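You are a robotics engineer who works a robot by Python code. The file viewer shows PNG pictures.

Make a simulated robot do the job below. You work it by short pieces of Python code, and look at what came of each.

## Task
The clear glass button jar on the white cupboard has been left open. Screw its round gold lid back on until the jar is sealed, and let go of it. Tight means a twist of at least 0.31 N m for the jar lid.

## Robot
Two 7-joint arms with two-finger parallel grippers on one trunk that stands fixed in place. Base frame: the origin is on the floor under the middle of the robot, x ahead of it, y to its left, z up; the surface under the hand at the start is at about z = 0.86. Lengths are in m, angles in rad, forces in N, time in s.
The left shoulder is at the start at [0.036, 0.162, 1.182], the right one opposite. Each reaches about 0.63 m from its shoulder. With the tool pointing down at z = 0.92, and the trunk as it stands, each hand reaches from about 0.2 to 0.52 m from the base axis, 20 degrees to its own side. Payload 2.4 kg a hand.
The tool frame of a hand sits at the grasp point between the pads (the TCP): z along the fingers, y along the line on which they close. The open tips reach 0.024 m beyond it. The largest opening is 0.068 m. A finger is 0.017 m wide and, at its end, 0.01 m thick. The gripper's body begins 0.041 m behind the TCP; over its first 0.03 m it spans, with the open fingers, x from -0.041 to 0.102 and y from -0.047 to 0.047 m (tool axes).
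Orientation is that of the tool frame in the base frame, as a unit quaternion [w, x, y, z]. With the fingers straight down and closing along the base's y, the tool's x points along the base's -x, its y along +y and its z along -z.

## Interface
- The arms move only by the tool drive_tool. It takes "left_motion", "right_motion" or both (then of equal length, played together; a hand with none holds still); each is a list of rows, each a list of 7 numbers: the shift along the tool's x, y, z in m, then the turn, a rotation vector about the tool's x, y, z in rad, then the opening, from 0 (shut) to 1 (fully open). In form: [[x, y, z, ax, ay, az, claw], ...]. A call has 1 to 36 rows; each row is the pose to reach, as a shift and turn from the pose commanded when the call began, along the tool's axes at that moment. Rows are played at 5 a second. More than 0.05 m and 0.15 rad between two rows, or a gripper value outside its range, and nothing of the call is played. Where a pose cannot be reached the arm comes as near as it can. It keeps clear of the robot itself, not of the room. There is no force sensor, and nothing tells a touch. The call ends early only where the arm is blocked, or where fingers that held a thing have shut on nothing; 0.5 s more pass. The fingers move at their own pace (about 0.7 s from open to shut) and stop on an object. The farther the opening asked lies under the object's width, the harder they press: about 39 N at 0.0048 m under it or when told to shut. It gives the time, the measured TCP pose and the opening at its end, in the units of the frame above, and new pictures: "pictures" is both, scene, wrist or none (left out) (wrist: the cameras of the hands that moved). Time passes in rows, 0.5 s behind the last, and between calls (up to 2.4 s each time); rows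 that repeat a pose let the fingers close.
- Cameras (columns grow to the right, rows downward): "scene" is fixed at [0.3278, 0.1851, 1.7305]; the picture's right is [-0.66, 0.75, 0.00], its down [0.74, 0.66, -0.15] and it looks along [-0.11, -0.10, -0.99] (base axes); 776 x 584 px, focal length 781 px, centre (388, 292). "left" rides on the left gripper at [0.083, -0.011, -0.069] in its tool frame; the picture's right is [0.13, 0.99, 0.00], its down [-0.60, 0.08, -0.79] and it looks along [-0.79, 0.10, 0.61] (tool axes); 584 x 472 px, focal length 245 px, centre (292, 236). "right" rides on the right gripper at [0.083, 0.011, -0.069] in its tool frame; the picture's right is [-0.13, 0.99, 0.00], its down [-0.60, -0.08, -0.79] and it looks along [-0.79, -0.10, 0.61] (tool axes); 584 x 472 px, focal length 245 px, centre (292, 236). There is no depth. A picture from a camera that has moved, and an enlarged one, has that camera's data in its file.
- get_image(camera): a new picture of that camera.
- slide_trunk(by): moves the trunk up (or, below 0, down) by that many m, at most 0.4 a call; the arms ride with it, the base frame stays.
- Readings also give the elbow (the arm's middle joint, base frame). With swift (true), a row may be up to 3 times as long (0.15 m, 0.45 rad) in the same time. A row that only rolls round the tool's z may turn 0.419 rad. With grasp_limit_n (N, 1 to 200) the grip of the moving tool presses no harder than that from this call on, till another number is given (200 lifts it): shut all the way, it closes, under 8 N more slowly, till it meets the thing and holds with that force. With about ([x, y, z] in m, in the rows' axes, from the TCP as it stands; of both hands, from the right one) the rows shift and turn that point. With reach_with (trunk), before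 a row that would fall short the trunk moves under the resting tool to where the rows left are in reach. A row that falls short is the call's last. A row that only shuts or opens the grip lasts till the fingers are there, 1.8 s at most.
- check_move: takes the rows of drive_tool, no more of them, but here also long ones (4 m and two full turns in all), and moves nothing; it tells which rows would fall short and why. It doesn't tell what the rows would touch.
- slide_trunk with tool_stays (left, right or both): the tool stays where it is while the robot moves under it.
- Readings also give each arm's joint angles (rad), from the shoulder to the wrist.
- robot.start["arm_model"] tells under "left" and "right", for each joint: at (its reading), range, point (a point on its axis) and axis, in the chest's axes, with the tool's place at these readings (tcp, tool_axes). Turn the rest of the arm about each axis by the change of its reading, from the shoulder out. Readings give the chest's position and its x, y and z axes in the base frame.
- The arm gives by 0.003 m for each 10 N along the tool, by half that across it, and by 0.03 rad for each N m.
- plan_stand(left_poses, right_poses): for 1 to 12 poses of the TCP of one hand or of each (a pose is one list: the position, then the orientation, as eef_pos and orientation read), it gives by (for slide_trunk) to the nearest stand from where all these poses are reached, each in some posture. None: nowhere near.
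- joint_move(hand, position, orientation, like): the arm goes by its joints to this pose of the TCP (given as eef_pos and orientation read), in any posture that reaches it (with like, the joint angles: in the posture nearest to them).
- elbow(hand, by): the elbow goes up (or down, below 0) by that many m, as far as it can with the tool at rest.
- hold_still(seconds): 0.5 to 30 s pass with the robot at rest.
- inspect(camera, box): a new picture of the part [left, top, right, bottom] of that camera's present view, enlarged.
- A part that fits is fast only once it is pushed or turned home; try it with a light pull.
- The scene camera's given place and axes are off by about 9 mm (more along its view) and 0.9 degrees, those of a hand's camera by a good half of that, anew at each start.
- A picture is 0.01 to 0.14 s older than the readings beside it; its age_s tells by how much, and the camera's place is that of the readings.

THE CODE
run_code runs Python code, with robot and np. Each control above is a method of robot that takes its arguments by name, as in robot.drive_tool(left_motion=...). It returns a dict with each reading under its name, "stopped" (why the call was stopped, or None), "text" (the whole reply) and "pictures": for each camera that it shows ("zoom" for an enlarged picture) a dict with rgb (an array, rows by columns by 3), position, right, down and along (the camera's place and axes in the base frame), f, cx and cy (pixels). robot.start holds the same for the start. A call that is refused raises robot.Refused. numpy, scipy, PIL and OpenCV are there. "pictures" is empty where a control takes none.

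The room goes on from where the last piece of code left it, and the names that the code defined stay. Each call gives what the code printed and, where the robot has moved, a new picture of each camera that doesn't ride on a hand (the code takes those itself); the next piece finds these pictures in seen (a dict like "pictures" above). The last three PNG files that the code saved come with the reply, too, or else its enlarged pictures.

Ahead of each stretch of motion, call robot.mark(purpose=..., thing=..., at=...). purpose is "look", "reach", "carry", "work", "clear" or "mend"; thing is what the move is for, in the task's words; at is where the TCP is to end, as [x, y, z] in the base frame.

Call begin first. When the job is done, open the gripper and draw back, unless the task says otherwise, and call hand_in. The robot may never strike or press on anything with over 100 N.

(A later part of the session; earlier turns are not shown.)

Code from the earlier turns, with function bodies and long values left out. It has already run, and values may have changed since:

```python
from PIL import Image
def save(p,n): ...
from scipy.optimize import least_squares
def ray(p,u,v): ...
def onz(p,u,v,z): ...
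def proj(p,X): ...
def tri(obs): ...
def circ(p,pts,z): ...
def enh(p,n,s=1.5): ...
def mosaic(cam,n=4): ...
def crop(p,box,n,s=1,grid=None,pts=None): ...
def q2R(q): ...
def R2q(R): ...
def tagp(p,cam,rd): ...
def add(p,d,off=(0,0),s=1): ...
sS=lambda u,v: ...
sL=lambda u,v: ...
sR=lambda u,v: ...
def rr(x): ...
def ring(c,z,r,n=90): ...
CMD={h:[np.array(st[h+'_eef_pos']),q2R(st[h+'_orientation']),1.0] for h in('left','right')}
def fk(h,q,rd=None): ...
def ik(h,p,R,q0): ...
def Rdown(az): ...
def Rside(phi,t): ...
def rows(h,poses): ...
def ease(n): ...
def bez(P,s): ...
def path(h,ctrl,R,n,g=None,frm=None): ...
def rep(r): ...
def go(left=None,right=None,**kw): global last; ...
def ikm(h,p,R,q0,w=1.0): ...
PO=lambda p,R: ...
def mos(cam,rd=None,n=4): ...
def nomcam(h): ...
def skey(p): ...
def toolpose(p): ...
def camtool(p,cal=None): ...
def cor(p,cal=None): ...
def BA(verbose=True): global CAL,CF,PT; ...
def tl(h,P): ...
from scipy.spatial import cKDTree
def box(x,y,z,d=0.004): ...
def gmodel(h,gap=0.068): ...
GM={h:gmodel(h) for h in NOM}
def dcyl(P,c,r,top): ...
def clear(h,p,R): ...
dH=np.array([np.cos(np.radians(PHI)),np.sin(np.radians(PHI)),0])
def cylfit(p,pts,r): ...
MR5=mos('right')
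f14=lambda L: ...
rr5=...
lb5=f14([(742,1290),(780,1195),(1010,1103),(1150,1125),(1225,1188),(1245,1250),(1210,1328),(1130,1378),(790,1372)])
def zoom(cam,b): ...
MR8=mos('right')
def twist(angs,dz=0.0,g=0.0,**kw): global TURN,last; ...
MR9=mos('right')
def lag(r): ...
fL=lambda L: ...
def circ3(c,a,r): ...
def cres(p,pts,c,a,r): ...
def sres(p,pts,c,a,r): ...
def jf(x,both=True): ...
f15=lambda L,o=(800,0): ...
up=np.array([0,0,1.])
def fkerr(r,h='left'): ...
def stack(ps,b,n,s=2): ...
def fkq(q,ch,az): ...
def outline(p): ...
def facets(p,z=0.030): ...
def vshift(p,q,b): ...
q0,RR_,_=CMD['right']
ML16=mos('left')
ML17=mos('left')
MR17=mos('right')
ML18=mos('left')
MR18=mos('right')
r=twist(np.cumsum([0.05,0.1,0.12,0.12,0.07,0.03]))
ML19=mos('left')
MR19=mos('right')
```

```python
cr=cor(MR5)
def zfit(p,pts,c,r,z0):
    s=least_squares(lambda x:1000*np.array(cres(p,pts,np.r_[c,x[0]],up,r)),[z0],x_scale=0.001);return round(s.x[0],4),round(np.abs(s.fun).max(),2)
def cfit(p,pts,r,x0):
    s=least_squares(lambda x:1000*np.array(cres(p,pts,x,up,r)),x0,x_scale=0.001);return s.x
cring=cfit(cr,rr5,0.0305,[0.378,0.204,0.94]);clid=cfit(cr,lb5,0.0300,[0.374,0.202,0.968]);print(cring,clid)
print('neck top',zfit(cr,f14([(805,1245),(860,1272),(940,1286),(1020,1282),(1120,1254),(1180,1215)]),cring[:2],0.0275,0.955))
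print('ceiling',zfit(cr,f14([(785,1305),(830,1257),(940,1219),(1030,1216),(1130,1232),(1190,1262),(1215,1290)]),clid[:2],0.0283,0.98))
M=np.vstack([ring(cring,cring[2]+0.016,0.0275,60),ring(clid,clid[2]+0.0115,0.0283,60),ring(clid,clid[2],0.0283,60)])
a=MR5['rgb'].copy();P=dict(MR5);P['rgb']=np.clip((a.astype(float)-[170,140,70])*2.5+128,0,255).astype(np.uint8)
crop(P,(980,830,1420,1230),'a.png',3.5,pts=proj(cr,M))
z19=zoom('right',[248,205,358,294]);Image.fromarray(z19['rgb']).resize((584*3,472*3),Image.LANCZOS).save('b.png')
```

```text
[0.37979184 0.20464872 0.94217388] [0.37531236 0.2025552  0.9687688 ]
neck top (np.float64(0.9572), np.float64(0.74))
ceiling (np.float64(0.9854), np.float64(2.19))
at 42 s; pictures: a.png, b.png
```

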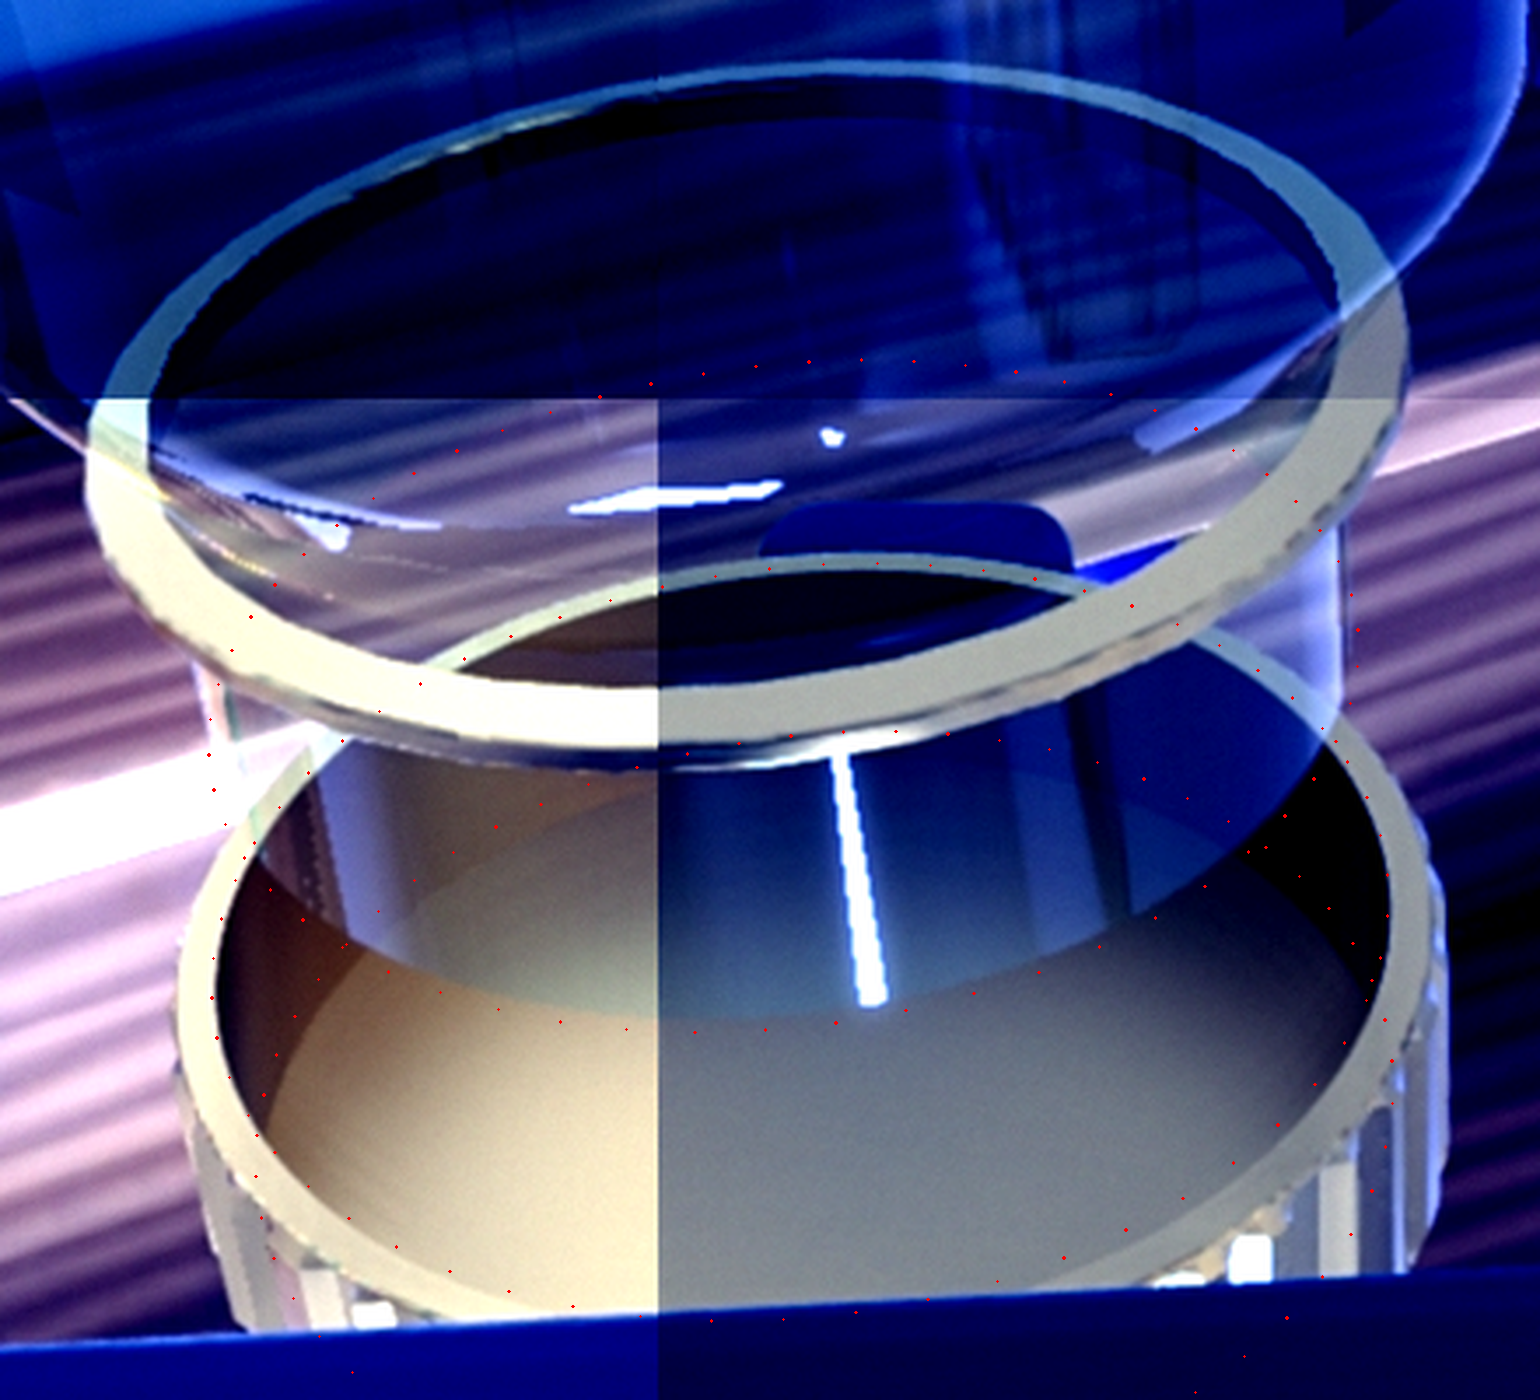

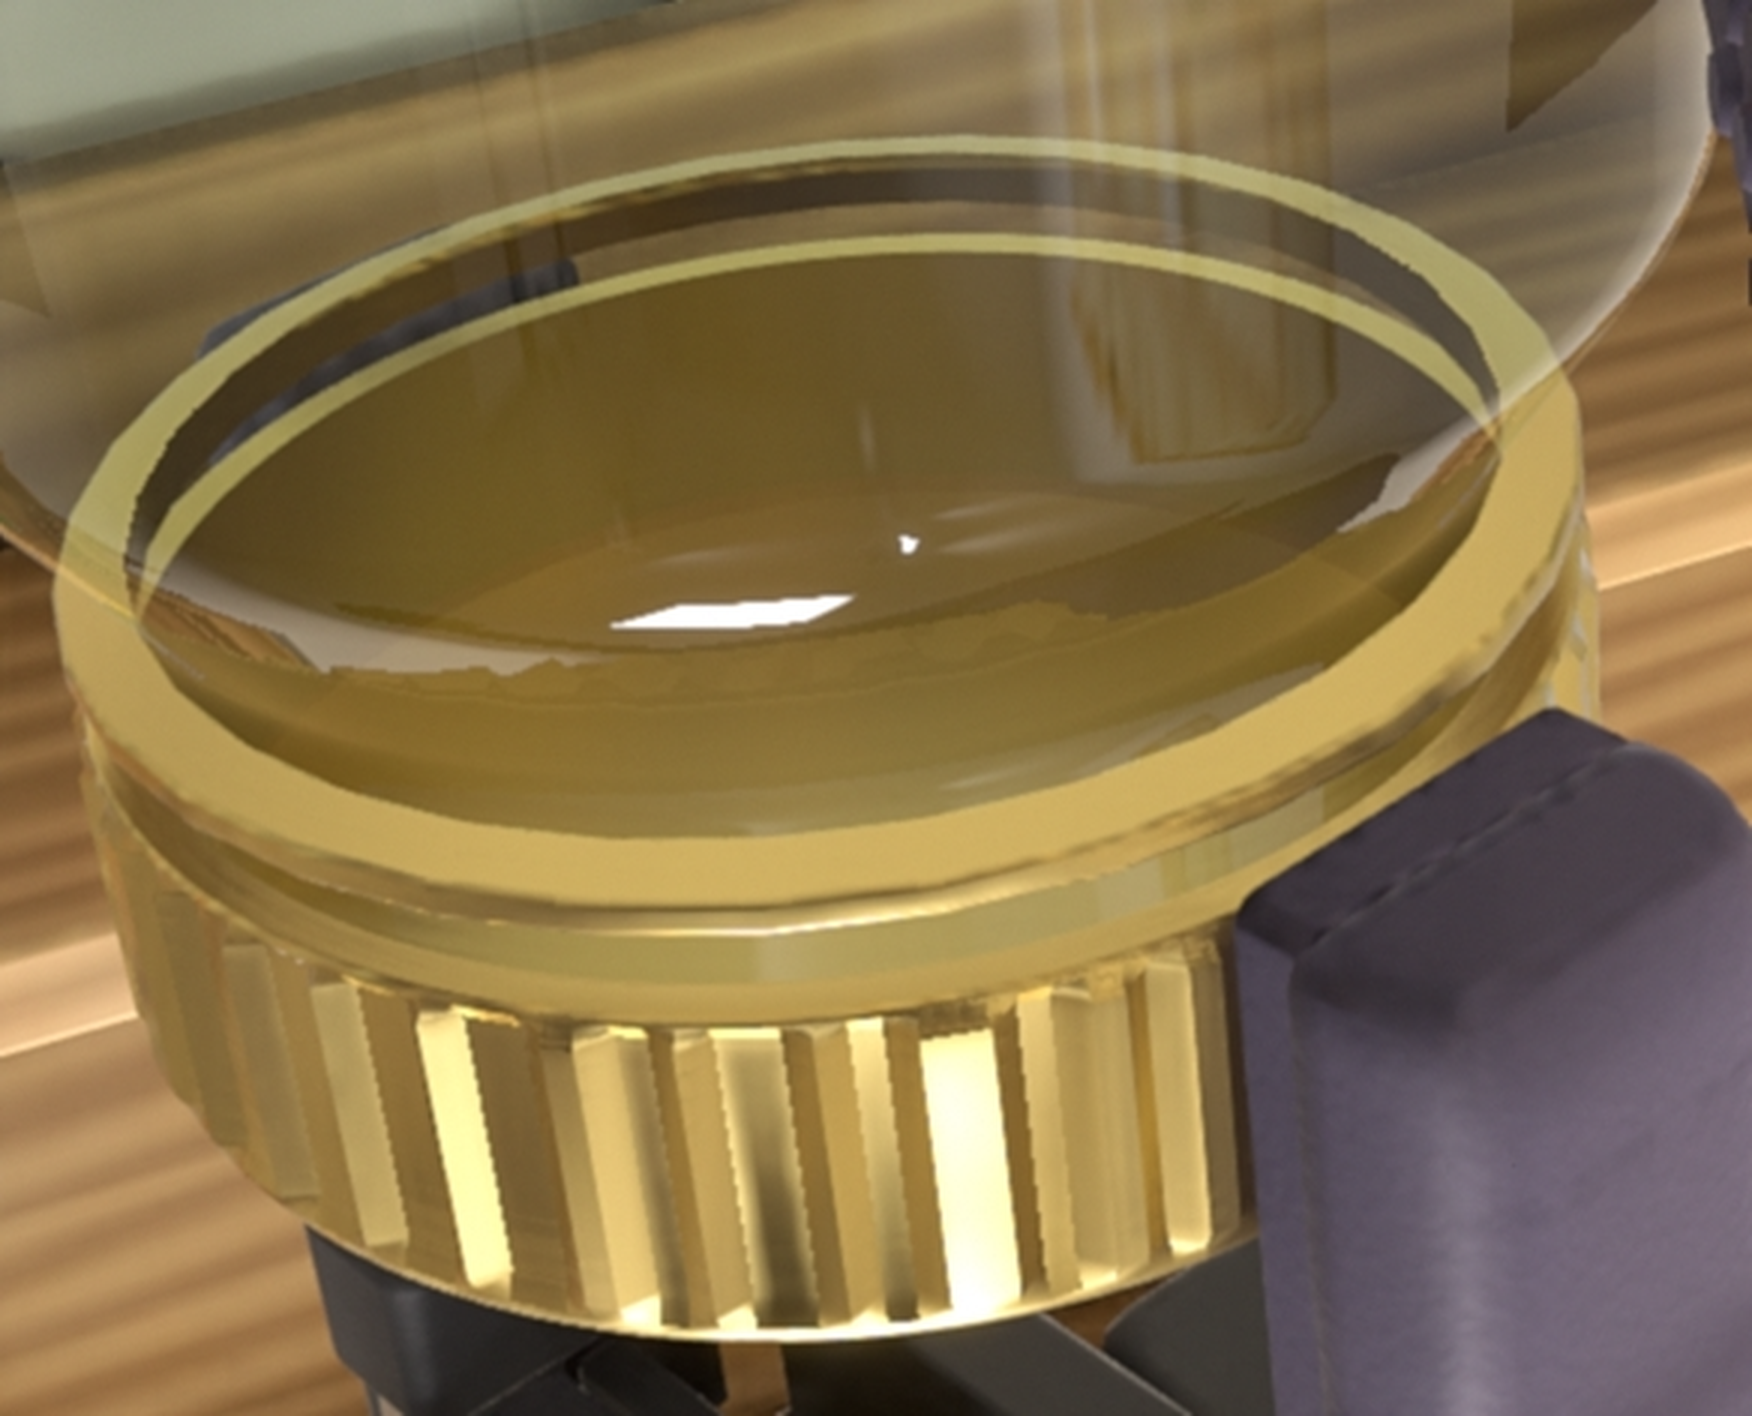

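```python
from scipy.ndimage import map_coordinates, gaussian_filter
def snap(p,c,a,r,angs,w=4):
    G=gaussian_filter(p['rgb'].astype(float),(1,1,0));U=proj(p,circ3(c,a,r));o=[]
    for i in angs:
        i=int(i)%3990;t=U[i+5]-U[i-5];n=np.array([t[1],-t[0]])/np.linalg.norm(t);s_=np.arange(-w,w+.01,.25);Q=U[i]+np.outer(s_,n)
        pr_=np.array([map_coordinates(G[...,k],[Q[:,1]-.5,Q[:,0]-.5],order=1) for k in range(3)]);g=np.linalg.norm(np.gradient(pr_,axis=1),axis=0);o.append(Q[g.argmax()])
    return o
f3=lambda L:[(u/3,v/3) for u,v in L]
ri=f3([(125,560),(140,490),(250,362),(450,255),(700,180),(960,153),(1200,183),(1400,260),(1490,360),(1503,440),(1450,560),(1300,680),(1000,800),(700,838),(450,820),(250,745),(150,640)])
li=f3([(147,570),(250,450),(450,337),(700,272),(950,251),(1200,279),(1380,345),(1490,430),(400,945),(700,981),(1000,945),(1200,882)])
cz=cor(z19)
def ax(x): a=np.array([x[0],x[1],1.]);return a/np.linalg.norm(a)
def ff(x):
    a=ax(x[3:5]);b=ax(x[6:8]);return 1000*np.array(cres(cz,ri,x[:3],a,0.0276)+cres(cz,li,x[:3]+a*x[5],b,x[8]))
s=least_squares(ff,[0.38,0.205,0.94,0,0,0.005,0,0,0.028],x_scale=0.001);print(s.x.round(4),np.abs(s.fun).max(),'rel tilt deg',np.degrees(np.linalg.norm(s.x[3:5]-s.x[6:8])))
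f2=lambda L:[(u/2+800,v/2+650) for u,v in L]
for nm,p,ri_,li_ in [('on',MR8,[(444,610),(560,474),(840,405),(1050,444),(1127,535),(1040,672),(740,753),(520,708)],[(460,635),(600,530),(840,483),(1050,521),(740,857),(1000,805),(540,815)]),('200',MR9,[(447,610),(560,474),(845,402),(1050,440),(1127,535),(1040,668),(740,750),(520,703)],[(460,620),(600,506),(850,458),(1050,492),(740,828),(1000,775),(540,787)])]:
    c_=cor(p);s2=least_squares(lambda x:1000*np.array(cres(c_,f2(ri_),x[:3],up,0.0276)+cres(c_,f2(li_),x[:3]+up*x[3],up,s.x[8])),[0.38,0.205,0.94,0.007],x_scale=0.001);print(nm,s2.x.round(4),np.abs(s2.fun).max())
f35=lambda L:[(u/3.5+980,v/3.5+830) for u,v in L]
c_=cor(MR5)
a5=cfit(c_,f35([(148,430),(350,205),(850,73),(1200,140),(1338,300),(1200,530),(660,687),(300,625)]),0.0276,[0.38,0.205,0.94])
b5=cfit(c_,f35([(217,990),(350,740),(850,570),(1250,675),(1389,900),(1250,1180),(330,1210)]),s.x[8],[0.375,0.203,0.968])
print('neck top over ring underside',zfit(c_,f35([(300,900),(450,980),(700,1018),(950,985),(1150,900),(1300,780)]),a5[:2],0.0275,0.957)[0]-a5[2])
print('lid depth',zfit(c_,f35([(275,1080),(360,955),(500,850),(650,790),(1150,810),(1280,895),(1360,1010)]),b5[:2],s.x[8],0.98)[0]-b5[2])
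```

```text
[ 0.3806  0.2042  0.9422 -0.0181 -0.0059  0.0052 -0.0168 -0.0224  0.0288] 0.3157036717111366 rel tilt deg 0.9514558994850667
on [0.3818 0.2054 0.9422 0.0083] 0.6714284656400688
200 [0.3821 0.2064 0.9412 0.006 ] 0.25295730908360703
neck top over ring underside 0.017198268979008113
lid depth 0.01296664737121922
at 42 s; pictures: none, as the robot has not moved
```

```python
p0,RL_,_=CMD['left'];q0,RR_,g0=CMD['right']
pA=p0+[0.0055,0.001,0.006]
pl=[(p0+[0.003,0.0005,0.001],RL_,0.0),(pA-[0,0,0.003],RL_,0.0),(pA,RL_,0.0),(pA,RL_,0.0)]
pr=[(q0-0.003*dH,RR_,1.0),(q0-0.006*dH,RR_,1.0),(q0-0.012*dH,RR_,1.0),(q0-0.02*dH+[0,0,0.002],RR_,1.0)]
pl+=[(pA,RL_,1.0)]*3
pl+=path('left',[pA+[0,0,0.04],pA+[0,0,0.07],pA+[-0.03,0.05,0.09]],RL_,10,frm=pl[-1])
pr+=path('right',[q0-0.065*dH+[0,0,0.012],[0.285,0.11,0.965],[0.285,0.06,0.985]],Rside(15,48),13,frm=pr[-1])
GM['left']=gmodel('left');Jc=np.array([0.380,0.205])
for a,b in list(zip(pl,pr))[3:]:
    A,ca=clear('left',*a[:2]);B,cb=clear('right',*b[:2]);print(ca,cb,cKDTree(A).query(B)[0].min().round(3))
c=robot.check_move(left_motion=rows('left',pl),right_motion=rows('right',pr))['text'];print(c);assert c.startswith('every row')
robot.mark(purpose='clear',thing='gold lid',at=[*map(float,pl[-1][0])])
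r=go(left=pl,right=pr)
ML20=mos('left');MR20=mos('right')
crop(ML20,(400,0,2000,1100),'a.png');crop(MR20,(900,0,2336,1200),'b.png');save(zoom('scene',[220,330,520,584]),'c.png')
```

```text
[0.087 0.001 0.062] [0.022 0.008 0.024] 0.022
[0.087 0.001 0.062] [0.024 0.01  0.024] 0.023
[0.087 0.001 0.062] [0.031 0.014 0.024] 0.024
[0.087 0.001 0.062] [0.042 0.019 0.024] 0.024
[0.09  0.001 0.064] [0.052 0.026 0.025] 0.027
[0.099 0.007 0.072] [0.058 0.033 0.031] 0.037
[0.111 0.019 0.083] [0.065 0.043 0.042] 0.049
[0.125 0.033 0.097] [0.073 0.054 0.055] 0.064
[0.139 0.047 0.111] [0.081 0.064 0.069] 0.082
[0.152 0.06  0.126] [0.089 0.074 0.083] 0.089
[0.162 0.07  0.141] [0.095 0.084 0.088] 0.095
[0.17  0.078 0.154] [0.1   0.092 0.092] 0.103
[0.175 0.083 0.164] [0.103 0.098 0.095] 0.111
[0.177 0.085 0.168] [0.103 0.1   0.096] 0.113
every row is in reach
t 45.9 stopped None chest [0.0373, 0.0018, 1.0522]
left [0.3482 0.2537 1.0578] err mm [ 0.3 -1.5 -0.7] rot err(base) [-0.0028  0.0005 -0.0023] gap 0.0679 q [-0.353, 2.215, 0.801, 1.649, 2.152, -1.705, 1.71]
right [0.2837 0.0596 0.9863] err mm [-1.3 -0.4  1.3] rot err(base) [ 0.0012 -0.0016 -0.0013] gap 0.0681 q [2.07, 0.115, -1.503, 2.314, -1.92, 1.681, -1.199]
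at 46 s; pictures: scene, a.png, b.png, c.png
```

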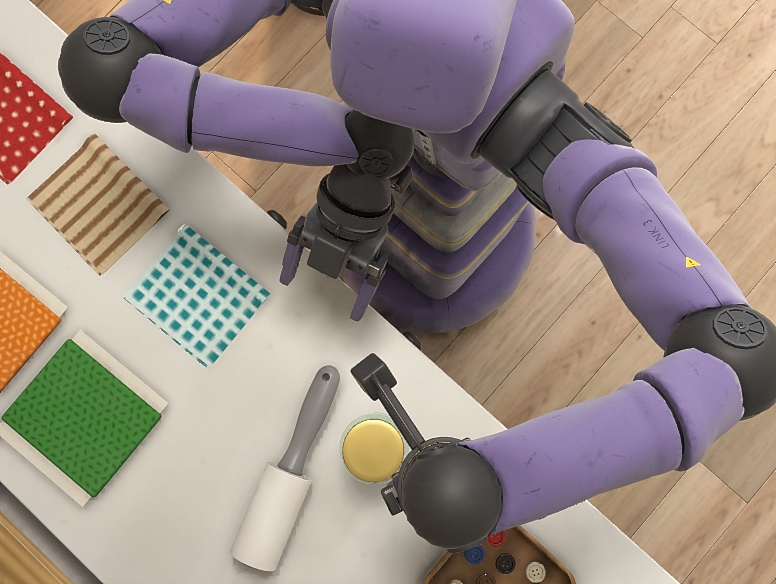

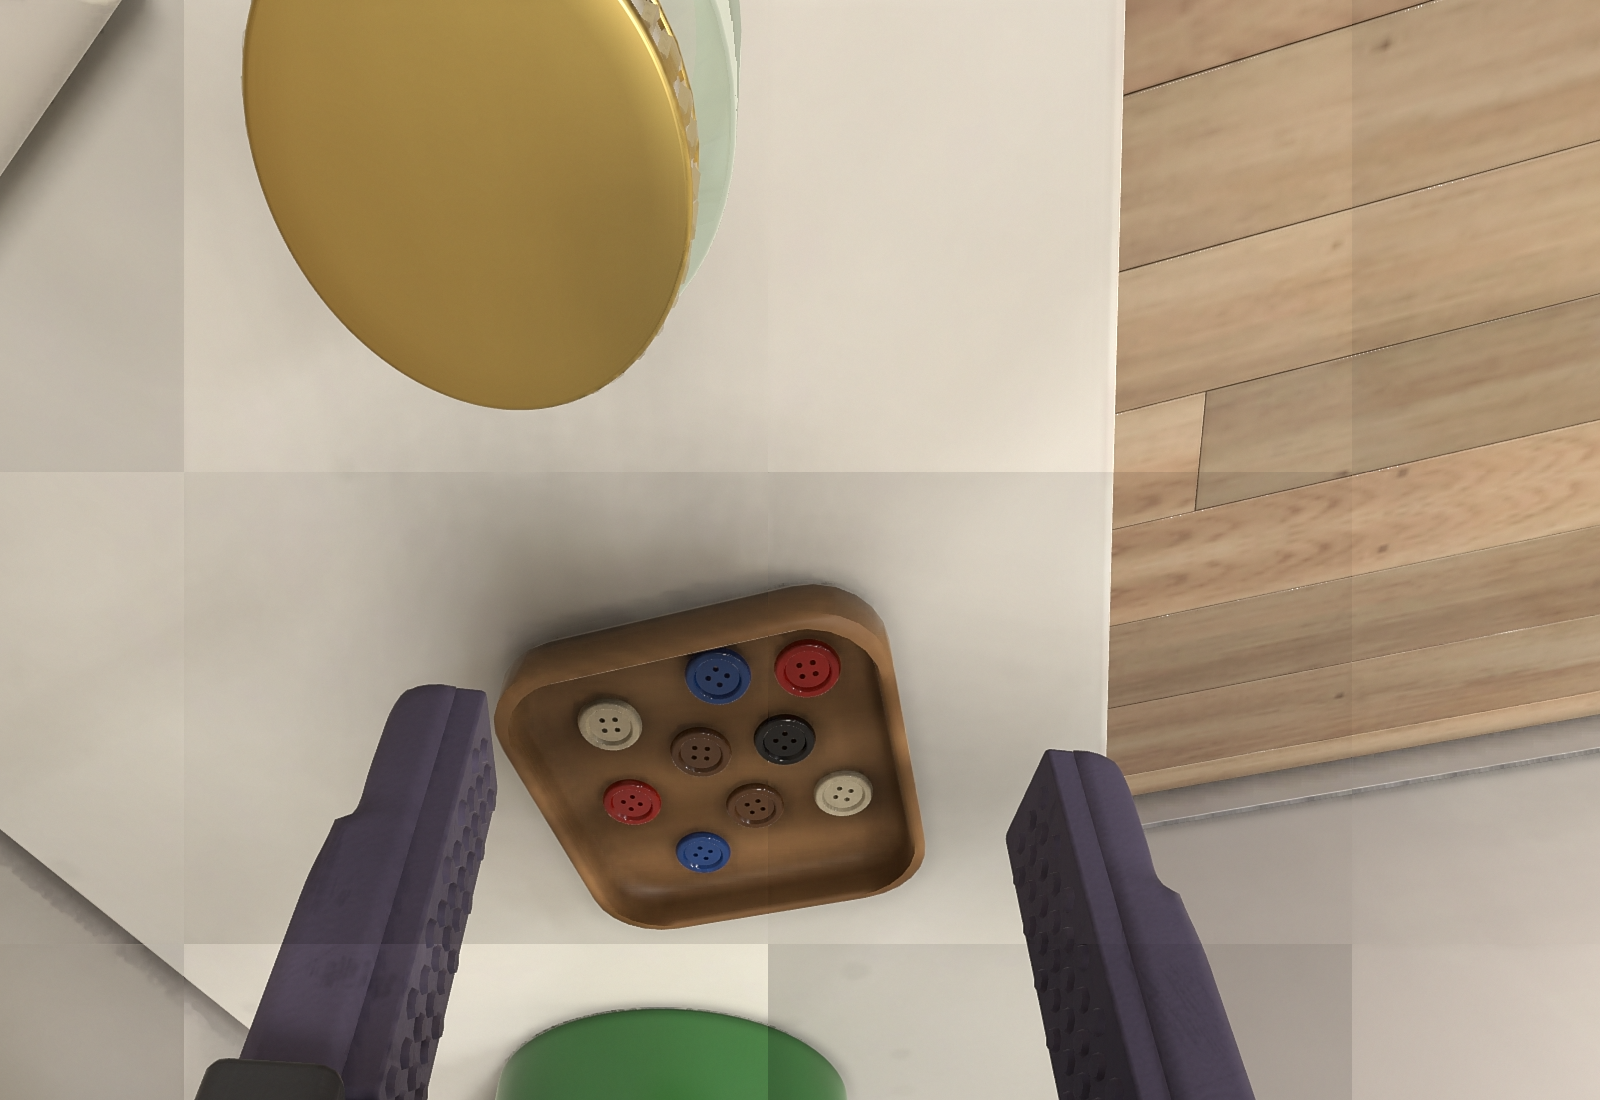

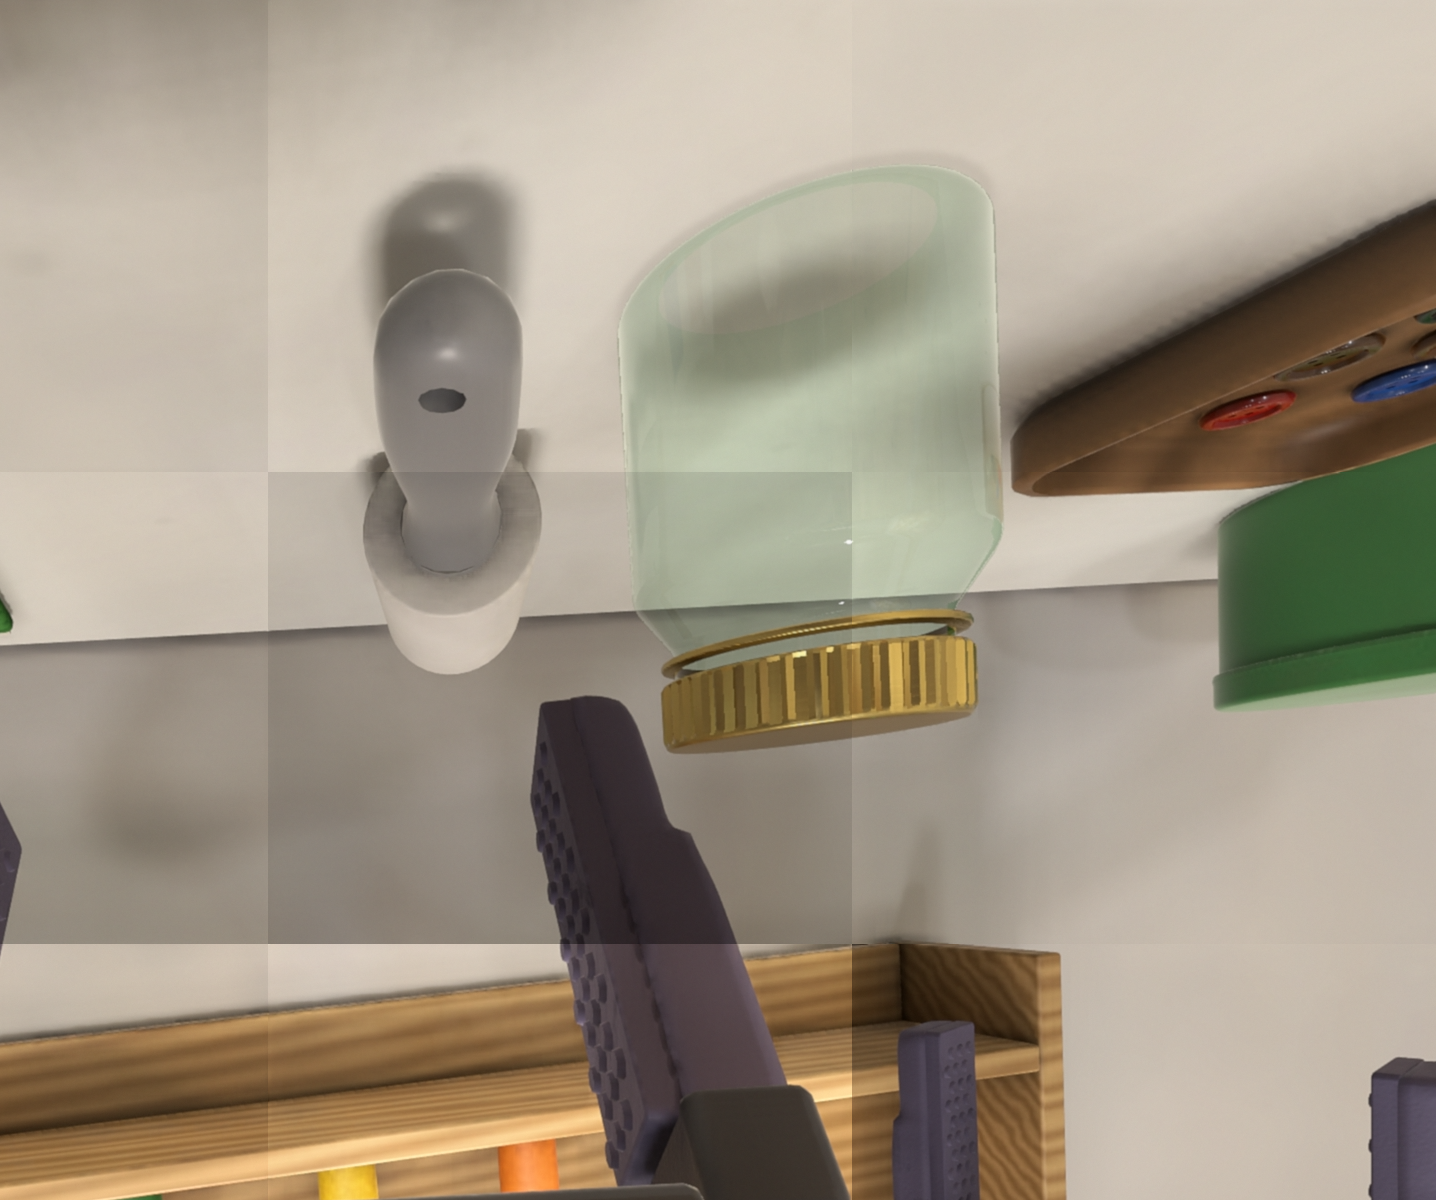

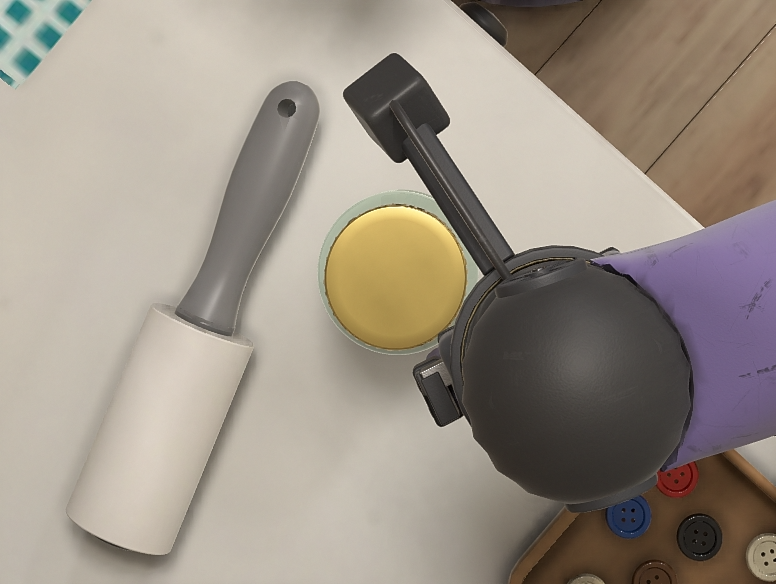

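```python
z20=zoom('right',[380,125,478,204]);cz=cor(z20)
Image.fromarray(z20['rgb']).resize((584*3,472*3),Image.LANCZOS).save('a.png')
print(cz['position'])
```

```text
[0.17464251 0.04420033 0.97955536]
at 46 s; pictures: a.png
```

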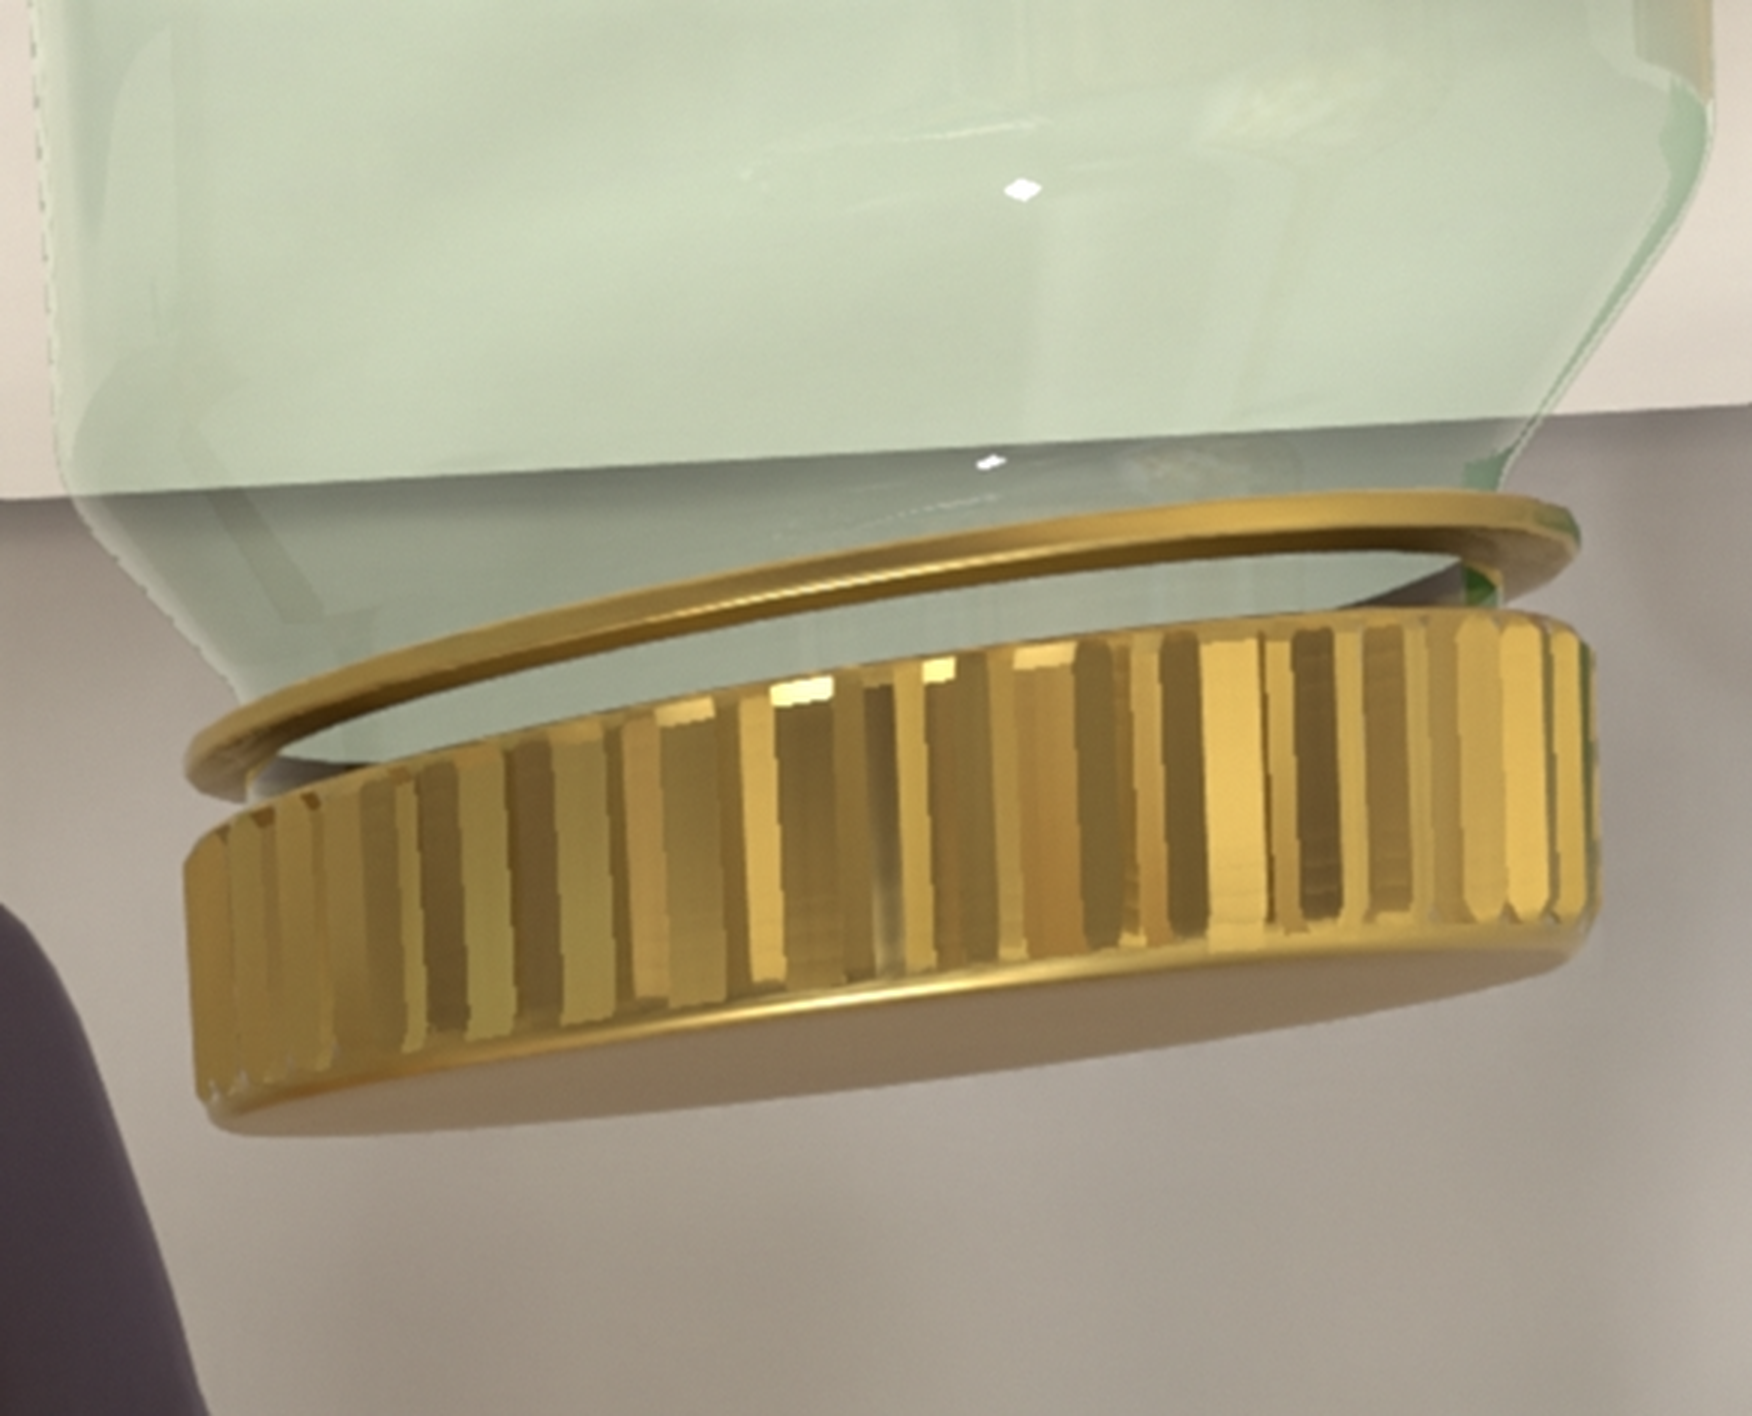

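Request:
hand_in()

```text
Handed in.
```

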